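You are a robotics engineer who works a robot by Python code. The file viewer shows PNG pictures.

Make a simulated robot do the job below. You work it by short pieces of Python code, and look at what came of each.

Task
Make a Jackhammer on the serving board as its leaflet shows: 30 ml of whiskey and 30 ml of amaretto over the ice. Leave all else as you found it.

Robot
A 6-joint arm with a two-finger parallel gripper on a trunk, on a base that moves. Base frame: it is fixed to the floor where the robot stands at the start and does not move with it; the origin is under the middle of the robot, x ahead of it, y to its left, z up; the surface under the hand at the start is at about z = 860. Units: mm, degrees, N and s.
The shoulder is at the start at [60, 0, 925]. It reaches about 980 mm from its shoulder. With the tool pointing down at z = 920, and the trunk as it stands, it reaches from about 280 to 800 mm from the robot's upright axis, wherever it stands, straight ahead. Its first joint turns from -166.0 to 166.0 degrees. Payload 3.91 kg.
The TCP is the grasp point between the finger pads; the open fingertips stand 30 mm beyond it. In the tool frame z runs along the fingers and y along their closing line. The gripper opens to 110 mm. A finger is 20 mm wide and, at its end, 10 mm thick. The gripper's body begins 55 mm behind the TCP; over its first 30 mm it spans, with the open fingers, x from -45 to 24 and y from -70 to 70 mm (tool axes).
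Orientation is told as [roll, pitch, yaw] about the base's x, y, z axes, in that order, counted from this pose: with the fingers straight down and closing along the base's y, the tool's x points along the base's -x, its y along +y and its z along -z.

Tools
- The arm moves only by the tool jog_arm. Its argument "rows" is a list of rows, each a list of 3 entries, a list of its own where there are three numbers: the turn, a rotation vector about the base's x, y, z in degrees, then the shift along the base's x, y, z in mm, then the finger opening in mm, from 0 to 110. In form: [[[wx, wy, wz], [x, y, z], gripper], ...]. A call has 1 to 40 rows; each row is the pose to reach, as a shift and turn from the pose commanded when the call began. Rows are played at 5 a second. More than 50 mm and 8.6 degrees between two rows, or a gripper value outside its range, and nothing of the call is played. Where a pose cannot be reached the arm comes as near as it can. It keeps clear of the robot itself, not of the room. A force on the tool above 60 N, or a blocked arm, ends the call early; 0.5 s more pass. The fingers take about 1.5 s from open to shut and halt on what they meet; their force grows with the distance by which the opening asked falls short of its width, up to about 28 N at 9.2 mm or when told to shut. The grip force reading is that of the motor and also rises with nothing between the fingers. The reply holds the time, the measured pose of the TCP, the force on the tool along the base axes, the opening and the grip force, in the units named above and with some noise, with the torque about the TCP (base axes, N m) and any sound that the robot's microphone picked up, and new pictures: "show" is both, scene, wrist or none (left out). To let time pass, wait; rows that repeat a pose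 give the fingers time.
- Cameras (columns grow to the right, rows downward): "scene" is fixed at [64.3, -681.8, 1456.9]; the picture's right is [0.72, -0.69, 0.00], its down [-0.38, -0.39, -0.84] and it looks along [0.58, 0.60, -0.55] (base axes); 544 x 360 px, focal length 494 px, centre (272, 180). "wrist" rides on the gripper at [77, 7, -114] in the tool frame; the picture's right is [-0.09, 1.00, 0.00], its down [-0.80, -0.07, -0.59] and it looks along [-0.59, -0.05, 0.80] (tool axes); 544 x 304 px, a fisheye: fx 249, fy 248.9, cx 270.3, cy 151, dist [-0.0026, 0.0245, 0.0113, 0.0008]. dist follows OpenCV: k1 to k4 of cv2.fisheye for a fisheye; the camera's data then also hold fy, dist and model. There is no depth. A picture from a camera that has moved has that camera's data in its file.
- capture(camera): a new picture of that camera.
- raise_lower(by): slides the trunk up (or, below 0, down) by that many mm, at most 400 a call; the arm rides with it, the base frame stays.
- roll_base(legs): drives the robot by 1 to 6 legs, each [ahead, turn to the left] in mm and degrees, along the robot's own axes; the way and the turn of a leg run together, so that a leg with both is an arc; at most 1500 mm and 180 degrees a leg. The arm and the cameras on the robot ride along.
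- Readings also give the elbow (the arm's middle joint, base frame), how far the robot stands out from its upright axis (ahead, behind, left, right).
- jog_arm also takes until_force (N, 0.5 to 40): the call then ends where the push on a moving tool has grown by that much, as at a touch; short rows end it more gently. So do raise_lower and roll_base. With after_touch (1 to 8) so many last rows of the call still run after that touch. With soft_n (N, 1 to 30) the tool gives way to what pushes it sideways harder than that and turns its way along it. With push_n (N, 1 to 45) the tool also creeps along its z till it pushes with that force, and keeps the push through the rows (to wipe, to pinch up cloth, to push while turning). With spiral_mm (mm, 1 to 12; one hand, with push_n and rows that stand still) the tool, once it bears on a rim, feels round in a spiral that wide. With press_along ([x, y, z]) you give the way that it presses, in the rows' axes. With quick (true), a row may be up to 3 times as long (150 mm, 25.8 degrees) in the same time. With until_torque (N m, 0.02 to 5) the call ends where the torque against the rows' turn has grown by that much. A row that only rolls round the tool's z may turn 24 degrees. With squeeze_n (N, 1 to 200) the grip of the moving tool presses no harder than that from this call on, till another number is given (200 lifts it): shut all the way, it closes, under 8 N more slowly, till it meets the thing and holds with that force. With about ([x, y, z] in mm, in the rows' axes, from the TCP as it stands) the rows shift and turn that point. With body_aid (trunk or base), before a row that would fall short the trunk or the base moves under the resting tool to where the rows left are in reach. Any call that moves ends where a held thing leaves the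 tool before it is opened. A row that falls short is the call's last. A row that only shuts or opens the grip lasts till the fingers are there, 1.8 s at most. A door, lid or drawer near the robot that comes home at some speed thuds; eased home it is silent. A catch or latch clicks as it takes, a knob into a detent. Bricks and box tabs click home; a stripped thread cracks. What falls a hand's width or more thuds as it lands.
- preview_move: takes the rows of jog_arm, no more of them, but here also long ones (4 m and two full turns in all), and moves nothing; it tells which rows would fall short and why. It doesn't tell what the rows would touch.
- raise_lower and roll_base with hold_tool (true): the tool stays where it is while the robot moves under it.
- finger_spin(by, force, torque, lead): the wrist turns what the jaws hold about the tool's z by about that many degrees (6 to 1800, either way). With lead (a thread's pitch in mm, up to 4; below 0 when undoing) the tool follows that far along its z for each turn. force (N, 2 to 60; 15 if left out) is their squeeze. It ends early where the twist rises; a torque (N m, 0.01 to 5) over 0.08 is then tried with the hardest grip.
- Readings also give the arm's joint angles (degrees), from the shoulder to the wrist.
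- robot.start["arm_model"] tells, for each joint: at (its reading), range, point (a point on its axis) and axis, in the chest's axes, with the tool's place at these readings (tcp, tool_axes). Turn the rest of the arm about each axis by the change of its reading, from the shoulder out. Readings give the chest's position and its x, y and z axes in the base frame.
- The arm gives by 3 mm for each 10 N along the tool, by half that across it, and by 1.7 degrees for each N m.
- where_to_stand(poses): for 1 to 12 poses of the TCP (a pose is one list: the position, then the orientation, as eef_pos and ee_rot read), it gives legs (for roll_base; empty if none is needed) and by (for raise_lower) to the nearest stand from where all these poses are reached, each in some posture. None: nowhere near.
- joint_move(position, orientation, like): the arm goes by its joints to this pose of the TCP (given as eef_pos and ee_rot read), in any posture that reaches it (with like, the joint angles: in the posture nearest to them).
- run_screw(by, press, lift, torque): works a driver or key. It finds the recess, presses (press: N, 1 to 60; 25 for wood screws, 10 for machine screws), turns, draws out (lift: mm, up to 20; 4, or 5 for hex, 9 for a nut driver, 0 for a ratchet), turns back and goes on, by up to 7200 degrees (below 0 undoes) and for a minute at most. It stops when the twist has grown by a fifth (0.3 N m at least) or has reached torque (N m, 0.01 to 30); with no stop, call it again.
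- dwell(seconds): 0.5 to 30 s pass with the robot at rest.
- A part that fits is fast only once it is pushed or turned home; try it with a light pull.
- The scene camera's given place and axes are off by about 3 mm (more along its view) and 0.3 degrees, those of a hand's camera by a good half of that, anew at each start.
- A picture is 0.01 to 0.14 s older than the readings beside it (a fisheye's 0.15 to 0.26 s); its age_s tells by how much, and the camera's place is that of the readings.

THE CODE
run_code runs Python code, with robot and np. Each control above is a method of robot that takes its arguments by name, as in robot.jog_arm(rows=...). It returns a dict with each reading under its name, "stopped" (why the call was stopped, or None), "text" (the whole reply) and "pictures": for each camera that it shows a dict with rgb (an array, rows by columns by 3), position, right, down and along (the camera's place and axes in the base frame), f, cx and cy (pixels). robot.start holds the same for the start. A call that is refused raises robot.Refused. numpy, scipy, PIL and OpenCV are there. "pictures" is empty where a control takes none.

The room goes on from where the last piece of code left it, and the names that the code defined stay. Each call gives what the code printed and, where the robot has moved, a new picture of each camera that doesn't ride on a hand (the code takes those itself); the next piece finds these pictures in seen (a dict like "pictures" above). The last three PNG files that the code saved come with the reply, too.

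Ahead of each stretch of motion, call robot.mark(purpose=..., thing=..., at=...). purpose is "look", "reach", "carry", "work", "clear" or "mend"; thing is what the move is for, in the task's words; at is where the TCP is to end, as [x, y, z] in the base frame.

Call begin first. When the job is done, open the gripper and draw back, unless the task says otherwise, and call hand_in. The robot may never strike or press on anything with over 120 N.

Request:
begin()

```text
The code runs in /workdir/runs/start0.
t: 0.0
eef_pos: [401.6, 214.8, 1057.9]
ee_rot: [0.1, 0.0, -0.1]
contact_force: [0.5, -0.5, -0.2]
moment: [0.05, 0.06, -0.01]
finger_gap: 110.0
finger_force: 0.1
joint angles: [-32.3, -0.1, 0.0, 105.6, 0.0, 74.5, 32.3]
elbow: [92.2, 17.2, 1324.3]
trunk travel left (down, up): [-350.0, 260.0]
robot x, y, heading: [-2.3, -0.0, 0.2]
stands out: [455.0, 260.0, 286.0, 263.0]
chest position: [-0.2, 0.1, 924.1]
chest axes: [[1.0, 0.0, 0.0], [0.0, 1.0, 0.0], [0.0, 0.0, 1.0]]
at 0 s; pictures: scene
```

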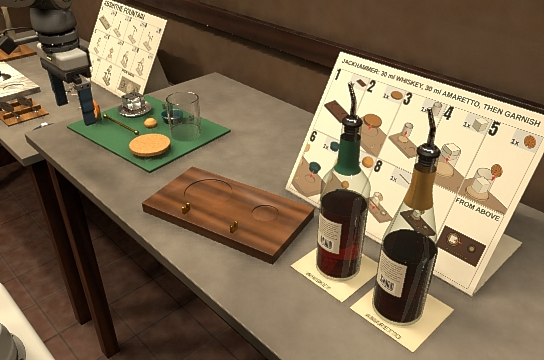

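```python
from PIL import Image
import cv2
print(robot.start.keys())
for k,v in robot.start.items():
    if k not in('pictures',): print(k, v)
s=robot.capture(camera='scene'); w=robot.capture(camera='wrist')
print(s.keys(), s['text'])
S=s['pictures']['scene']; W=w['pictures']['wrist']
print({k:v for k,v in S.items() if k!='rgb'}); print({k:v for k,v in W.items() if k!='rgb'})
def up(a,f,name):
    Image.fromarray(cv2.resize(a,None,fx=f,fy=f,interpolation=cv2.INTER_CUBIC)).save(name)
up(S['rgb'],3,'s.png'); up(W['rgb'],3,'w.png')
up(S['rgb'][40:300,280:544],5,'l.png')
```

```text
dict_keys(['stopped', 'text', 't', 'eef_pos', 'ee_rot', 'contact_force', 'moment', 'finger_gap', 'finger_force', 'joint angles', 'elbow', 'trunk travel left (down, up)', 'robot x, y, heading', 'stands out', 'chest position', 'chest axes', 'pictures', 'arm_model'])
stopped None
text t: 0.0
eef_pos: [401.6, 214.8, 1057.9]
ee_rot: [0.1, 0.0, -0.1]
contact_force: [0.5, -0.5, -0.2]
moment: [0.05, 0.06, -0.01]
finger_gap: 110.0
finger_force: 0.1
joint angles: [-32.3, -0.1, 0.0, 105.6, 0.0, 74.5, 32.3]
elbow: [92.2, 17.2, 1324.3]
trunk travel left (down, up): [-350.0, 260.0]
robot x, y, heading: [-2.3, -0.0, 0.2]
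stands out: [455.0, 260.0, 286.0, 263.0]
chest position: [-0.2, 0.1, 924.1]
chest axes: [[1.0, 0.0, 0.0], [0.0, 1.0, 0.0], [0.0, 0.0, 1.0]]
t 0.0
eef_pos [401.6, 214.8, 1057.9]
ee_rot [0.1, 0.0, -0.1]
contact_force [0.5, -0.5, -0.2]
moment [0.05, 0.06, -0.01]
finger_gap 110.0
finger_force 0.1
joint angles [-32.3, -0.1, 0.0, 105.6, 0.0, 74.5, 32.3]
elbow [92.2, 17.2, 1324.3]
trunk travel left (down, up) [-350.0, 260.0]
robot x, y, heading [-2.3, -0.0, 0.2]
stands out [455.0, 260.0, 286.0, 263.0]
chest position [-0.2, 0.1, 924.1]
chest axes [[1.0, 0.0, 0.0], [0.0, 1.0, 0.0], [0.0, 0.0, 1.0]]
arm_model {'at': [-32.28, -0.12, 0.0, 105.57, 0.0, 74.55, 32.28], 'range': [[-164.0, 164.0], [-84.0, 118.0], [0.0, 0.0], [2.0, 147.0], [-164.0, 164.0], [-115.0, 115.0], [-172.0, 172.0]], 'point': [[60.0, 0.0, -159.8], [60.0, 0.0, 0.2], [59.7, -0.2, 120.2], [91.2, 19.7, 400.2], [196.2, 86.0, 405.1], [401.2, 215.5, 338.1], [401.2, 215.5, 268.1]], 'axis': [[0.0, 0.0, -1.0], [-0.534, 0.8455, 0.0], [0.0, 0.0, 0.0], [-0.534, 0.8455, 0.0], [0.8149, 0.5147, -0.2665], [-0.534, 0.8455, 0.0], [0.0, -0.0001, -1.0]], 'slides': [False, False, False, False, False, False, False], 'tcp': [401.2, 215.5, 133.1], 'tool_axes': [[-1.0, 0.0, 0.0], [0.0, 1.0, -0.0001], [0.0, -0.0001, -1.0]]}
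dict_keys(['stopped', 'text', 'taken', 'pictures']) taken
{'position': array([  64.3, -681.8, 1456.9]), 'right': array([ 0.7213, -0.6927,  0.    ]), 'down': array([-0.3792, -0.3948, -0.8369]), 'along': array([ 0.5797,  0.6036, -0.5474]), 'f': 494.5, 'cx': 272.0, 'cy': 180.0, 'age_s': 0.08}
{'position': array([ 323.8,  220.5, 1171.2]), 'right': array([ 8.780e-02,  9.961e-01, -4.000e-04]), 'down': array([ 0.8005, -0.0704,  0.5952]), 'along': array([ 0.5929, -0.0526, -0.8036]), 'f': 249.0, 'cx': 270.3, 'cy': 151.0, 'fy': 248.9, 'dist': array([-0.0026,  0.0245,  0.0113,  0.0008]), 'model': 'fisheye', 'age_s': 0.22}
at 0 s; pictures: s.png, w.png, l.png
```

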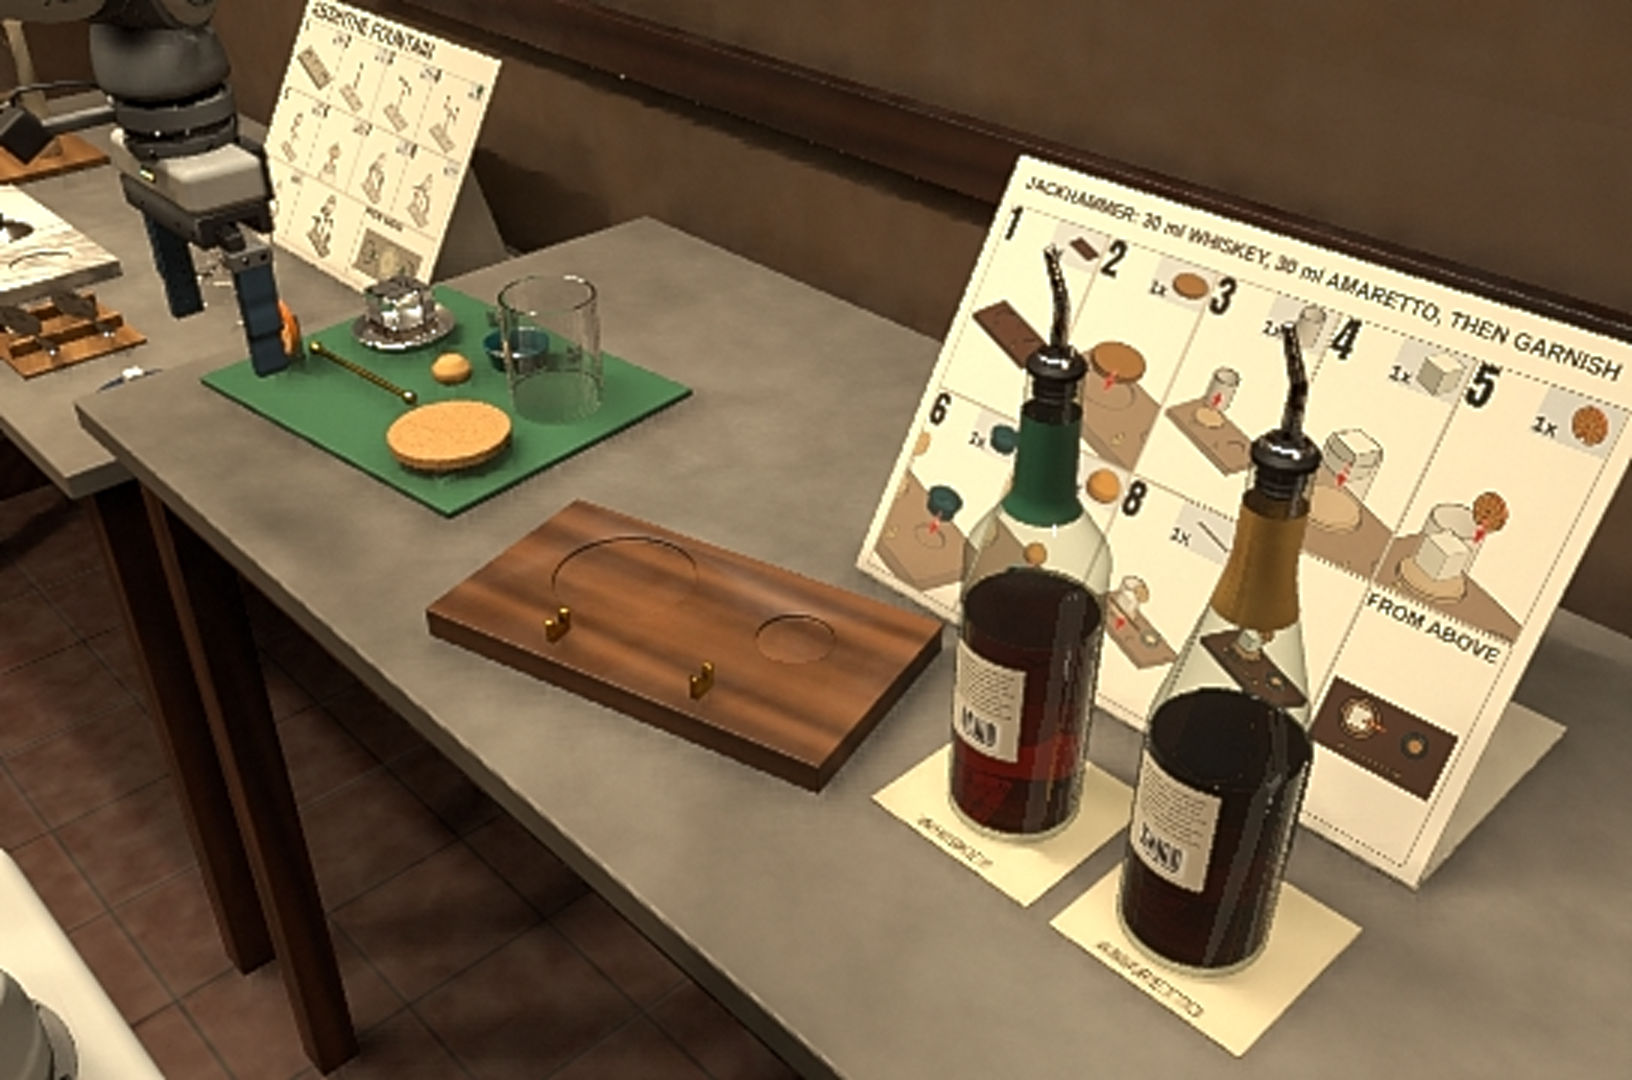

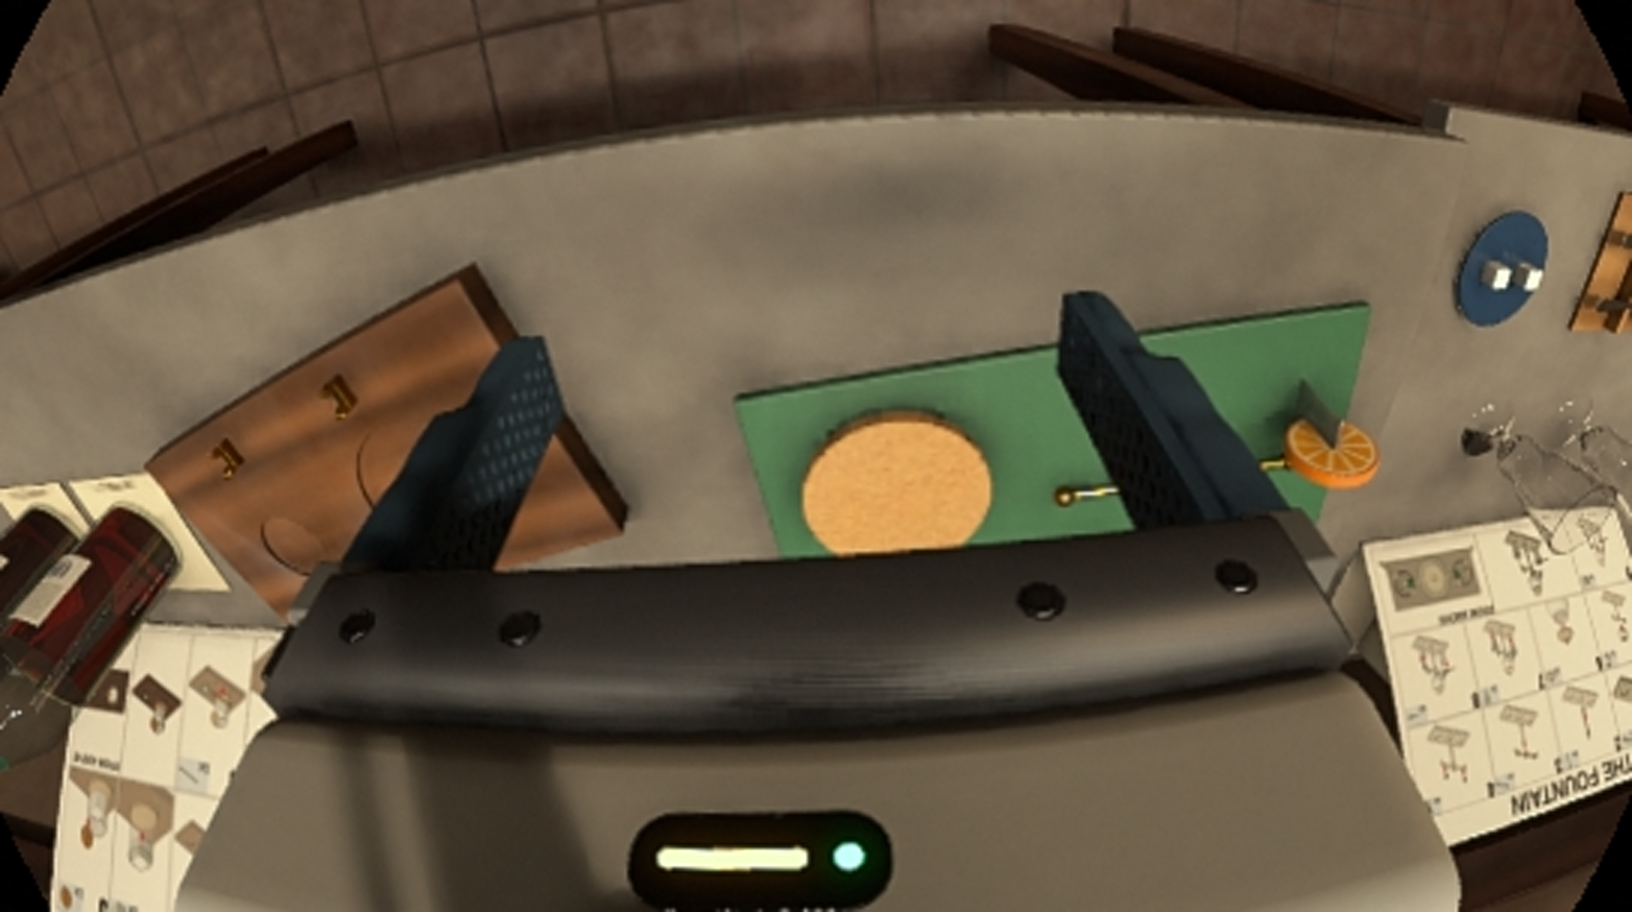

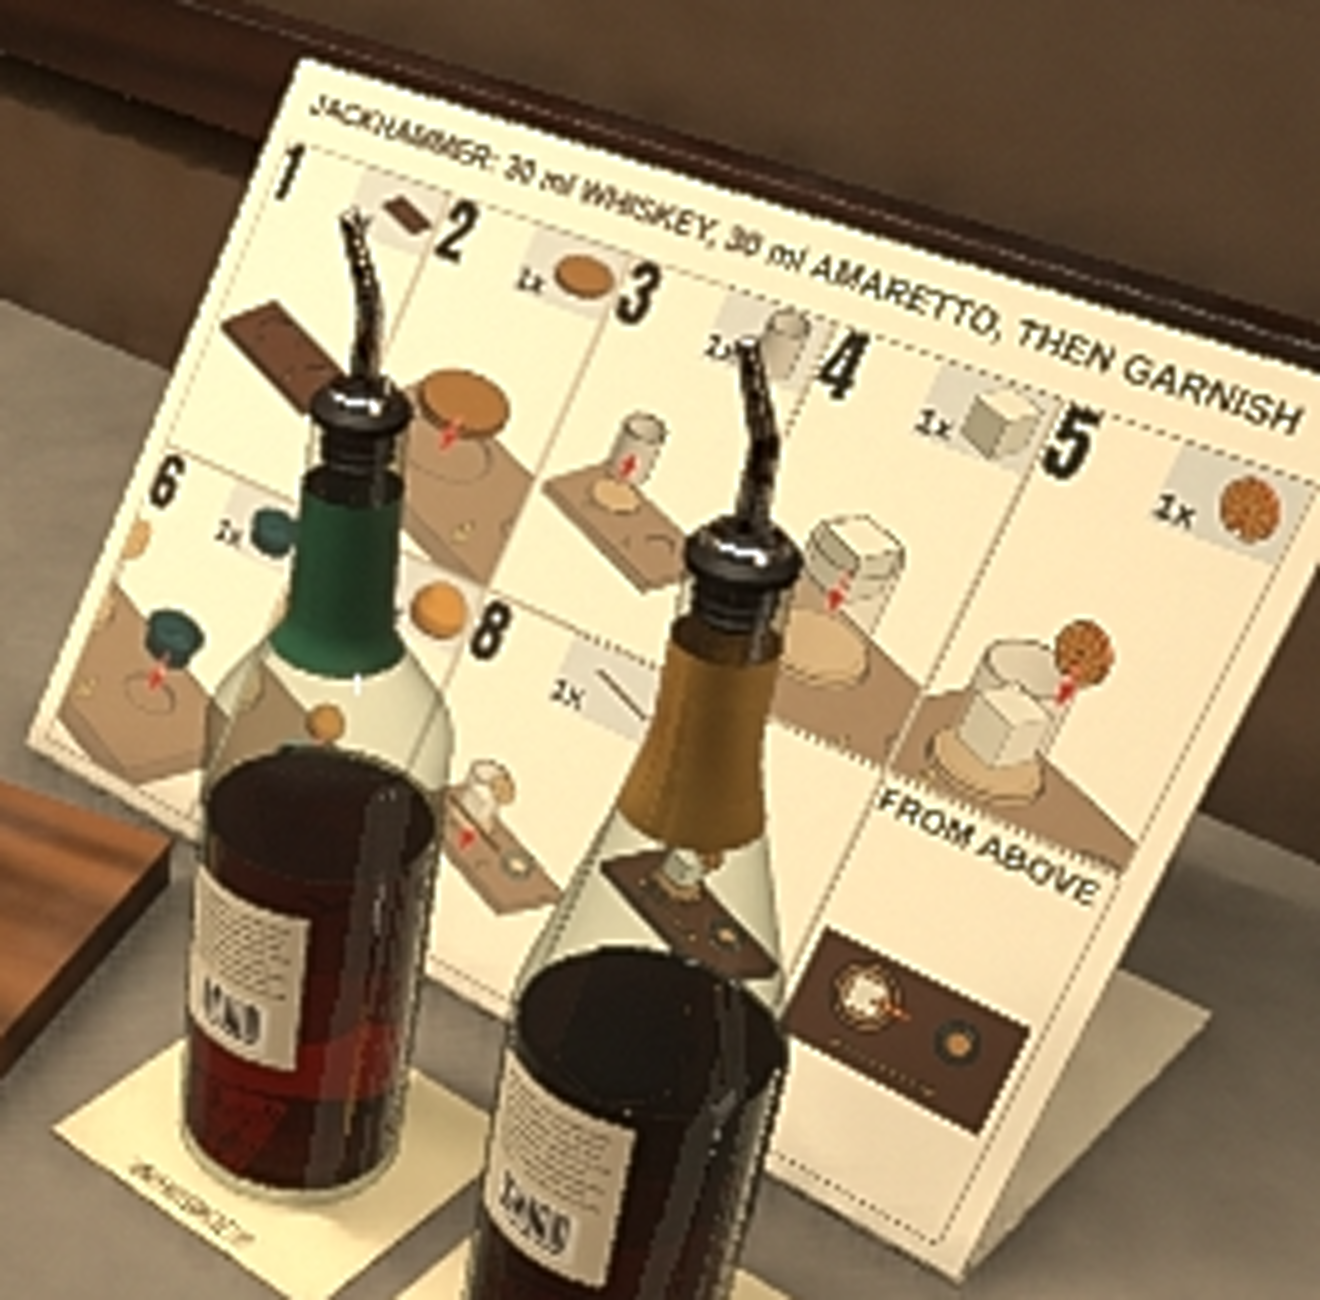

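```python
from scipy.spatial.transform import Rotation as Rot
from scipy.optimize import least_squares
np.set_printoptions(precision=1,suppress=True)
def cap(cam,n=6):
    ps=[robot.capture(camera=cam)['pictures'][cam] for _ in range(n)]
    P=dict(ps[-1]); P['rgb']=np.mean([p['rgb'].astype(float) for p in ps],0).round().astype(np.uint8)
    for k in ('position','right','down','along'): P[k]=np.mean([p[k] for p in ps],0)
    return P
def ray(P,u,v):
    x=(u-P['cx'])/P['f']; y=(v-P['cy'])/P.get('fy',P['f'])
    if P.get('model')=='fisheye':
        k=P['dist']; td=np.hypot(x,y); t=td
        for _ in range(20):
            t=td/(1+k[0]*t**2+k[1]*t**4+k[2]*t**6+k[3]*t**8)
        s=np.sin(t)/max(td,1e-9); d=np.array([x*s,y*s,np.cos(t)])
    else: d=np.array([x,y,1.])
    d=d[0]*P['right']+d[1]*P['down']+d[2]*P['along']
    return d/np.linalg.norm(d)
def proj(P,X):
    X=np.asarray(X,float); d=X-P['position']
    x=d@P['right'];y=d@P['down'];z=d@P['along']
    if P.get('model')=='fisheye':
        k=P['dist']; r=np.hypot(x,y); t=np.arctan2(r,z); td=t*(1+k[0]*t**2+k[1]*t**4+k[2]*t**6+k[3]*t**8)
        s=td/np.maximum(r,1e-9)
        return np.stack([P['cx']+P['f']*x*s,P['cy']+P['fy']*y*s],-1)
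    return np.stack([P['cx']+P['f']*x/z,P['cy']+P['f']*y/z],-1)
def onz(P,u,v,z):
    d=ray(P,u,v); return P['position']+d*(z-P['position'][2])/d[2]
def tri(*obs):
    A=np.zeros((3,3));b=np.zeros(3)
    for P,u,v in obs:
        d=ray(P,u,v);M=np.eye(3)-np.outer(d,d);A+=M;b+=M@P['position']
    X=np.linalg.solve(A,b)
    return X,[np.round(proj(P,X)-[u,v],1) for P,u,v in obs]
def crop(P,x0,y0,x1,y1,f,name,pts=None,grid=10,gamma=1.0):
    a=P['rgb'][y0:y1,x0:x1]
    if gamma!=1: a=(255*(a/255.)**gamma).astype(np.uint8)
    a=cv2.resize(a,None,fx=f,fy=f,interpolation=cv2.INTER_CUBIC).copy()
    if grid:
        for u in range((x0//grid+1)*grid,x1,grid):
            X=int((u-x0+.5)*f); cv2.line(a,(X,0),(X,8),(0,255,255),1); cv2.putText(a,str(u),(X-12,20),0,0.4,(0,255,255),1)
        for v in range((y0//grid+1)*grid,y1,grid):
            Y=int((v-y0+.5)*f); cv2.line(a,(0,Y),(8,Y),(0,255,255),1); cv2.putText(a,str(v),(10,Y+4),0,0.4,(0,255,255),1)
    if pts is not None:
        for X in pts:
            uv=proj(P,np.asarray(X,float)).reshape(-1,2)
            for u,v in uv:
                cv2.circle(a,(int(round((u-x0+.5)*f-.5)),int(round((v-y0+.5)*f-.5))),1,(255,0,255),-1)
    Image.fromarray(a).save(name)
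def circ(c,r,n=60):
    t=np.linspace(0,2*np.pi,n,endpoint=False); return np.array(c)+r*np.stack([np.cos(t),np.sin(t),0*t],1)
S0=cap('scene',16); W0=cap('wrist',16)
crop(S0,60,80,240,180,9,'a.png')
crop(S0,130,155,330,275,8,'b.png')
crop(W0,230,80,480,200,6,'c.png')
```

```text
at 0 s; pictures: a.png, b.png, c.png
```

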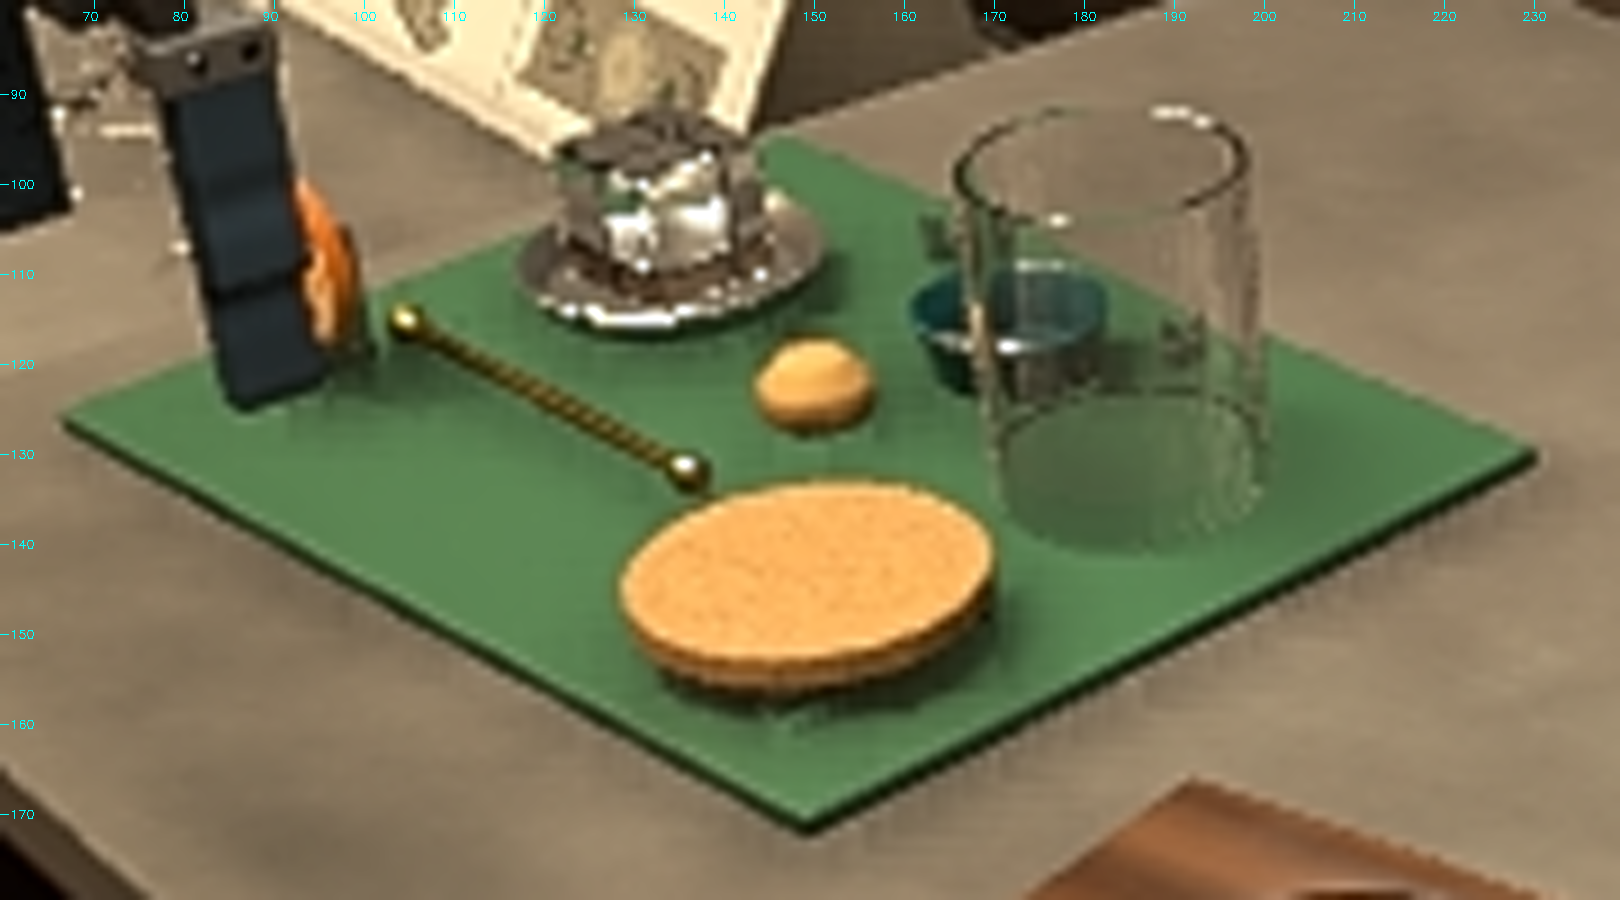

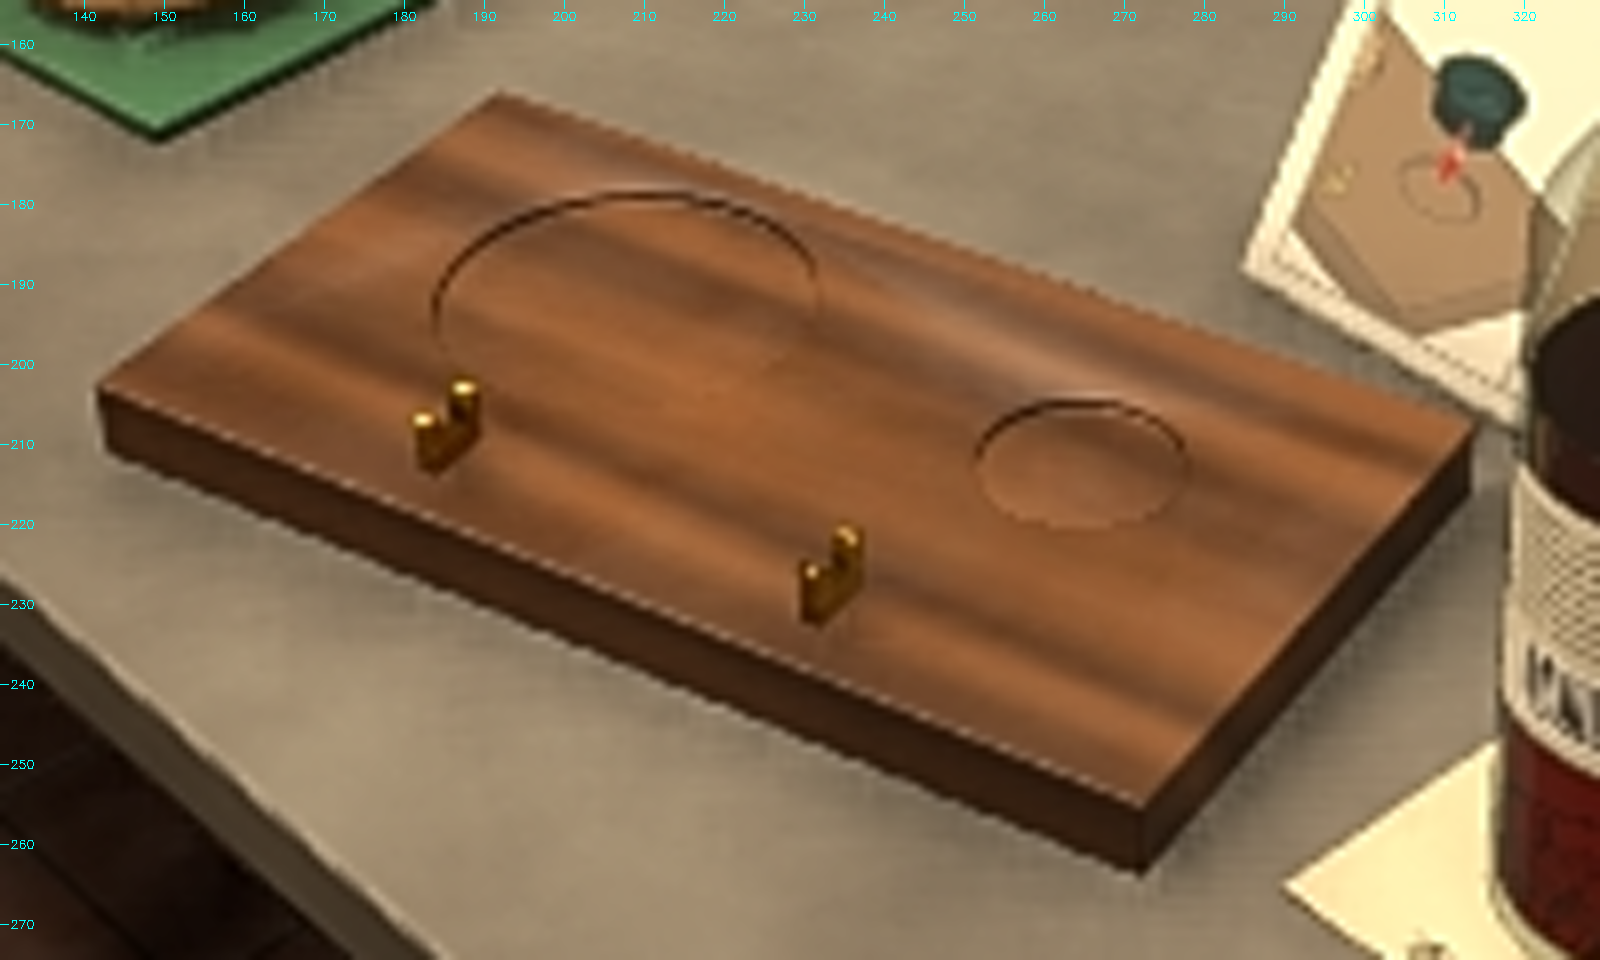

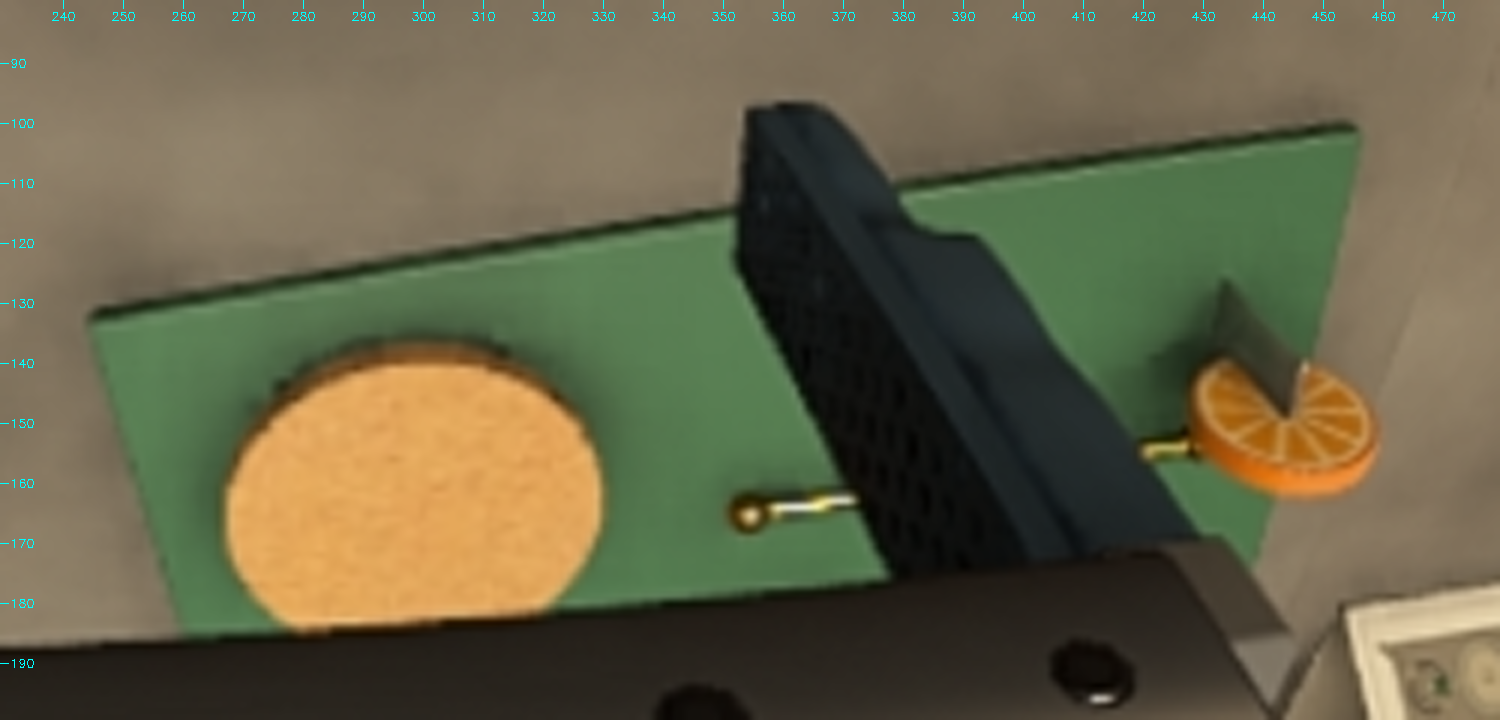

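```python
crop(W0,0,70,220,250,7,'a.png',gamma=0.8)
crop(S0,280,70,470,360,5,'b.png',gamma=0.7)
print('mat c1',tri((S0,149.2,170.7),(W0,244.3,133.3)))
print('mat c2',tri((S0,66.3,125.6),(W0,456,101.5)))
print('ball',tri((S0,135.8,132),(W0,354.2,165)))
print('board',tri((S0,141.3,202.8),(W0,152.7,92.3)))
print('board',tri((S0,192,165.7),(W0,207.3,176.5)))
print('board',tri((S0,272.3,255.3),(W0,48,154.7)))
print('coaster',tri((S0,149.3,142.9),(W0,298.4,163.9)))
# rectified leaflet
src=np.float32([[339.7,51.3],[553,116],[472,296],[285,188]])
a=cv2.resize(S0['rgb'],None,fx=4,fy=4,interpolation=cv2.INTER_CUBIC)
H=cv2.getPerspectiveTransform((src+.5)*4,np.float32([[0,0],[1600,0],[1600,1100],[0,1100]]))
Image.fromarray(cv2.warpPerspective(a,H,(1600,1100),flags=cv2.INTER_CUBIC)).save('c.png')
```

```text
mat c1 (array([506.1, 167.9, 879.6]), [array([-0.2,  0.2]), array([0. , 0.5])])
mat c2 (array([464.9, 483.7, 889.5]), [array([ 0., -0.]), array([-0., -0.])])
ball (array([569.7, 327.4, 891.1]), [array([-0.3,  0.4]), array([0. , 0.8])])
board (array([422.6,  59.3, 891.8]), [array([ 0., -0.]), array([0., 0.])])
board (array([572.5, 100.2, 892.8]), [array([-0.5,  0.8]), array([0.1, 1.4])])
board (array([ 503.2, -225.3,  889.6]), [array([-0.1,  0.1]), array([0. , 0.1])])
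coaster (array([553.7, 240.5, 900. ]), [array([-0.7,  1. ]), array([0.1, 2. ])])
at 0 s; pictures: a.png, b.png, c.png
```

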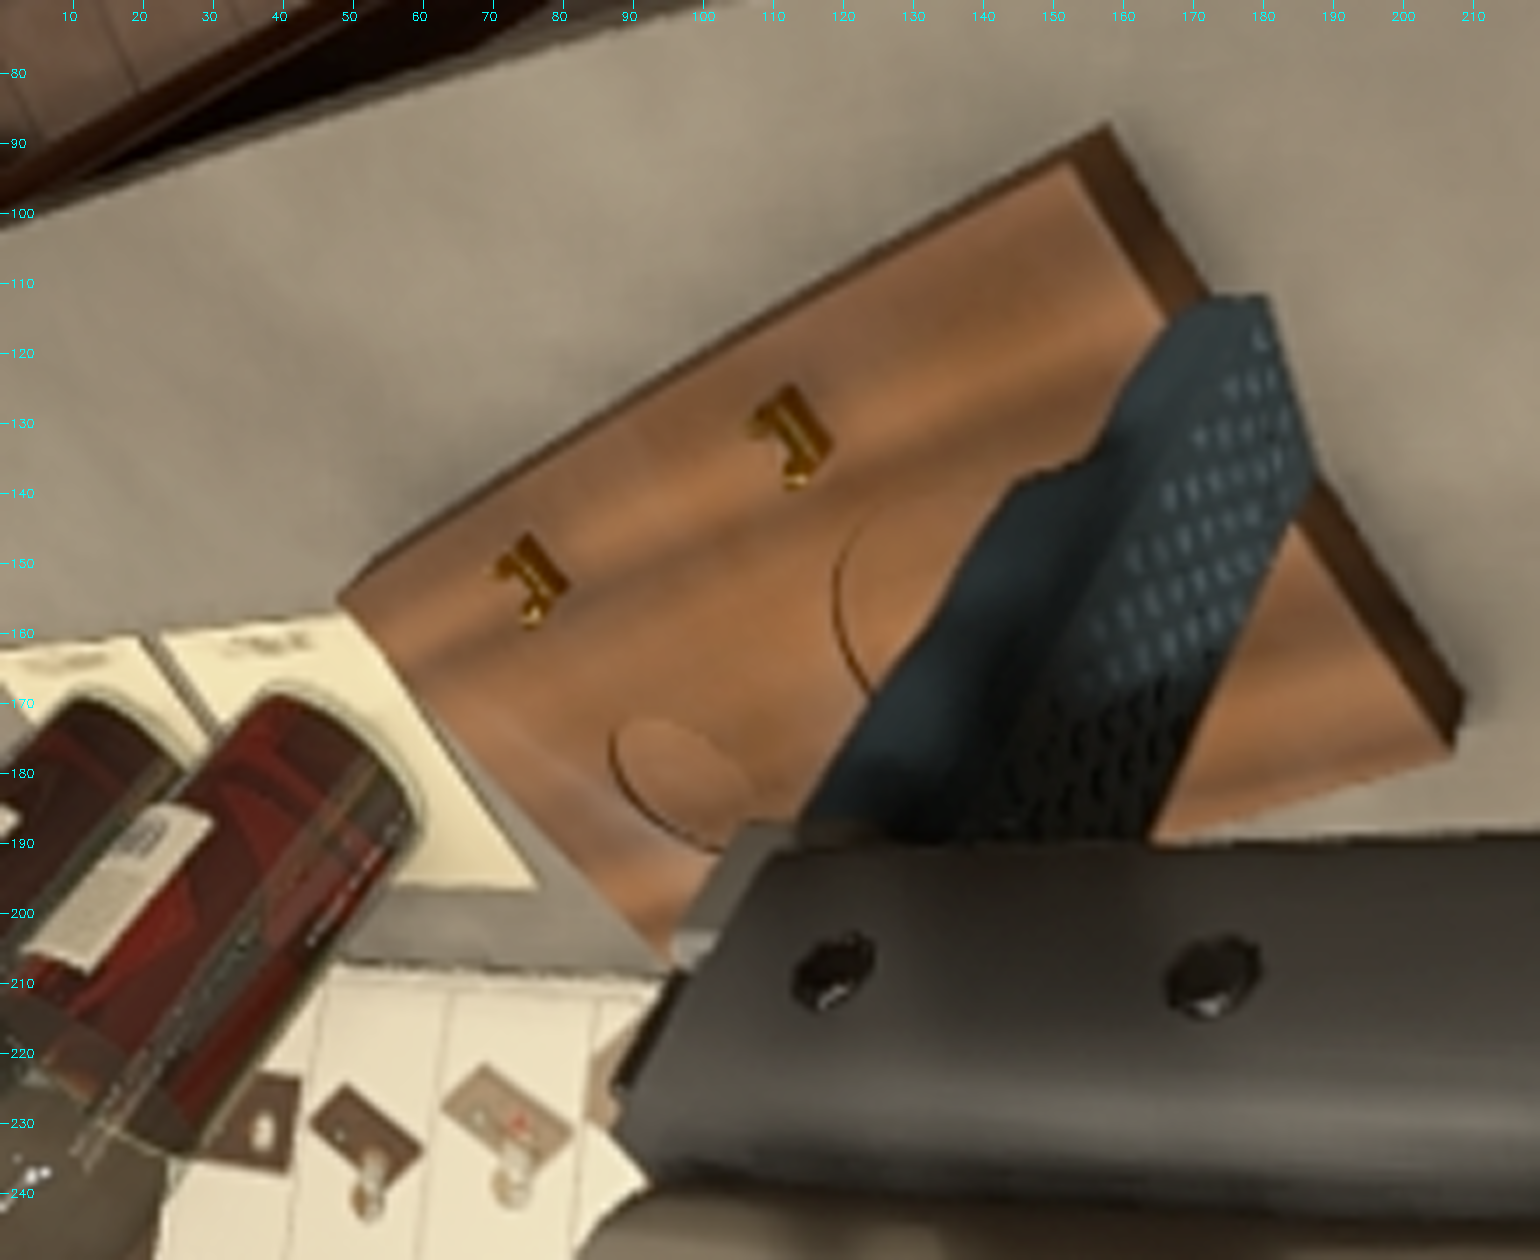

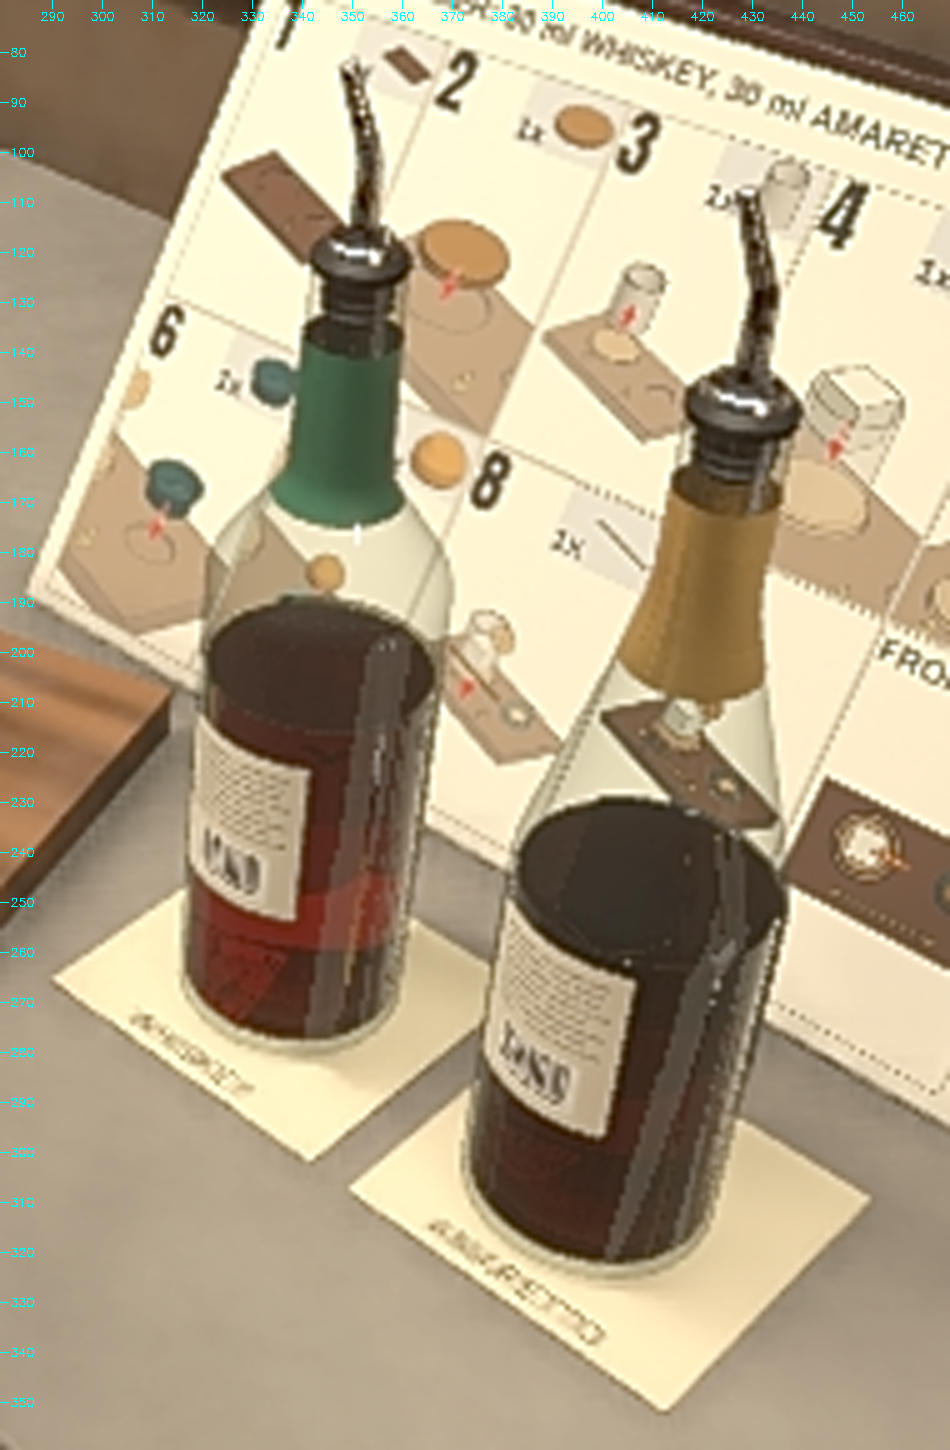

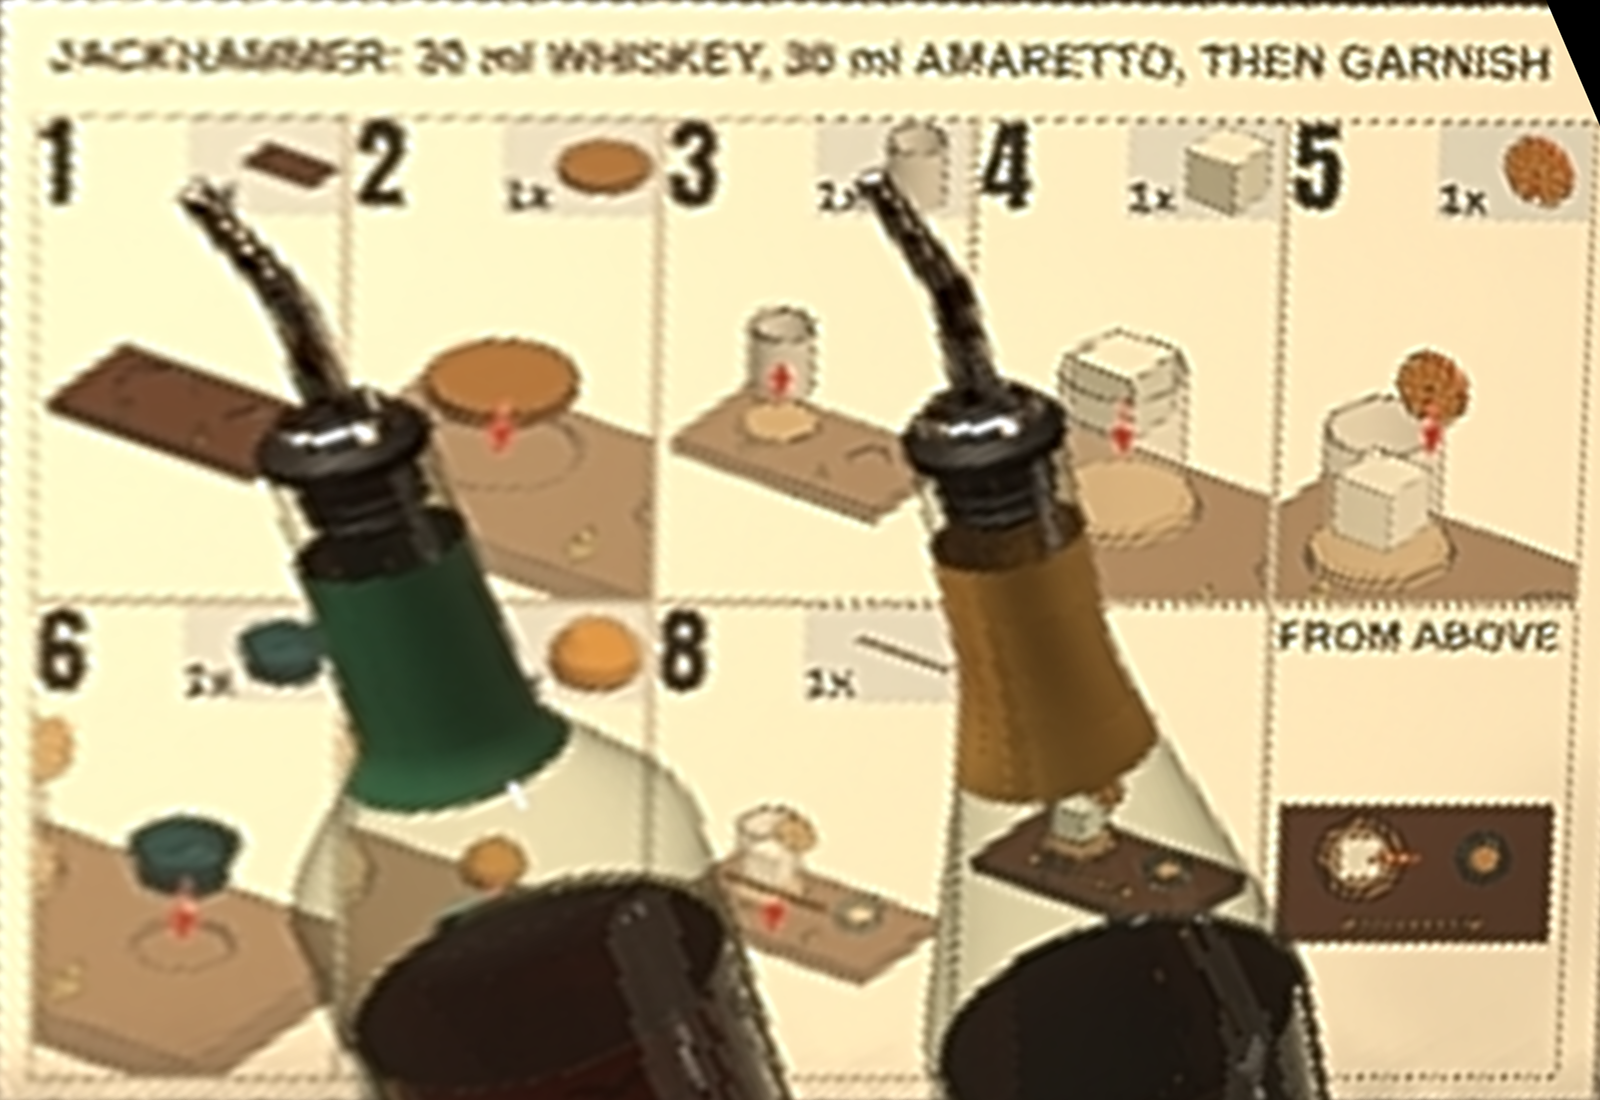

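```python
from scipy.interpolate import CubicSpline, PchipInterpolator
from scipy.spatial.transform import Slerp
R0=np.diag([-1.,1,-1])
ST={'r':robot.start}
def RPY(r,p,y): return Rot.from_euler('xyz',[r,p,y],degrees=True)
def pos(): return np.array(ST['r']['eef_pos'],float)
def rot(): return RPY(*ST['r']['ee_rot'])
def rep(r):
    print({k:r.get(k) for k in ('t','eef_pos','ee_rot','contact_force','moment','finger_gap','finger_force','joint angles','stopped')})
    ex=[l for l in r['text'].split('\n') if not any(l.startswith(k) for k in ('t:','eef_pos','ee_rot','contact_force','moment','finger_','joint angles','elbow','trunk','robot x','stands out','chest'))]
    if ex: print('  ',ex)
G={'g':110.}
def plan(wps,v=180.,w=35.,blend=25.,p0=None,r0=None,g0=None,ease=True):
    # wps: (pos, Rot or None, grip or None); corners are rounded, speed eases in and out
    p0=pos() if p0 is None else np.array(p0,float); r0=rot() if r0 is None else r0; g0=G['g'] if g0 is None else g0
    Ps=[p0];Rs=[r0];Gs=[g0];T=[0.]
    for wp in wps:
        p=np.array(wp[0],float); r=wp[1] if len(wp)>1 and wp[1] is not None else Rs[-1]; g=wp[2] if len(wp)>2 and wp[2] is not None else Gs[-1]
        vv=wp[3] if len(wp)>3 else v
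        dt=max(np.linalg.norm(p-Ps[-1])/vv,np.degrees((r*Rs[-1].inv()).magnitude())/w,0.02)
        Ps.append(p);Rs.append(r);Gs.append(g);T.append(T[-1]+dt)
    T=np.array(T);Ps=np.array(Ps); tt=np.linspace(0,T[-1],max(int(T[-1]/0.005),10))
    X=np.stack([np.interp(tt,T,Ps[:,i]) for i in range(3)],1)
    Q=Slerp(T,Rot.concatenate(Rs))(np.clip(tt,0,T[-1])).as_quat()
    for i in range(1,len(Q)):
        if Q[i]@Q[i-1]<0: Q[i]*=-1
    k=min(int(blend/v/0.005),len(tt)-1)
    def sm(A):
        if k<1: return A
        B=np.concatenate([2*A[0]-A[k:0:-1],A,2*A[-1]-A[-2:-k-2:-1]]); ker=np.hanning(2*k+3)[1:-1]; ker/=ker.sum()
        return np.stack([np.convolve(B[:,i],ker,'valid') for i in range(A.shape[1])],1)
    X=sm(X);Q=sm(Q)
    ta=min(0.4,T[-1]) if ease else 0.
    n=int(np.ceil((T[-1]+ta)/0.2)); tf=np.linspace(0,T[-1]+ta,2001)
    vel=np.minimum(1,np.minimum(tf,tf[-1]-tf)/ta) if ease else np.ones_like(tf)
    s=np.concatenate([[0],np.cumsum((vel[1:]+vel[:-1])/2)]); s=s/s[-1]*T[-1]
    out=[]
    for i in range(1,n+1):
        t=np.interp(i/n*tf[-1],tf,s)
        p=np.array([np.interp(t,tt,X[:,j]) for j in range(3)]); q=np.array([np.interp(t,tt,Q[:,j]) for j in range(4)])
        out.append((p,Rot.from_quat(q),float(np.interp(t,T,Gs))))
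    return out
def torows(path,p0=None,r0=None):
    p0=pos() if p0 is None else p0; r0=rot() if r0 is None else r0
    return [[np.degrees((r*r0.inv()).as_rotvec()).round(3).tolist(),(p-p0).round(2).tolist(),round(g,1)] for p,r,g in path]
def jog(rows,quiet=False,**kw):
    r=robot.jog_arm(rows=rows,**kw); ST['r']=r; G['g']=rows[-1][2]
    if not quiet: rep(r)
    return r
def go(wps,v=180.,w=35.,blend=25.,hold=0,**kw):
    path=plan(wps,v,w,blend); path+= [path[-1]]*hold
    assert len(path)<=40,len(path)
    return jog(torows(path),**kw)
def grip(g,n=1,**kw): return jog([[[0,0,0],[0,0,0],g]]*n,**kw)
def prev(wps,**kw):
    r=robot.preview_move(rows=torows(plan(wps,**kw))); print(r['text']); return r
D=RPY(0,0,0)
robot.mark(purpose='reach',thing='coaster',at=[555,242,905])
go([([556,243,1040],D,110)],hold=1)
W1=cap('wrist',10); S1=cap('scene',10)
crop(W1,0,0,544,304,3,'a.png',grid=20)
crop(W1,200,30,480,200,6,'b.png')
crop(S1,50,0,250,180,7,'c.png')
```

```text
{'t': 1.8, 'eef_pos': [556.9, 244.9, 1041.4], 'ee_rot': [0.1, 0.1, -0.1], 'contact_force': [-0.3, 0.2, -0.3], 'moment': [0.02, 0.04, 0.02], 'finger_gap': 110.0, 'finger_force': 0.1, 'joint angles': [-26.3, 21.8, 0.0, 79.7, 0.0, 78.5, 26.3], 'stopped': None}
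   ["joints allow a turn about the tool's z of: [140.0, -190.0]"]
at 2 s; pictures: scene, a.png, b.png, c.png
```

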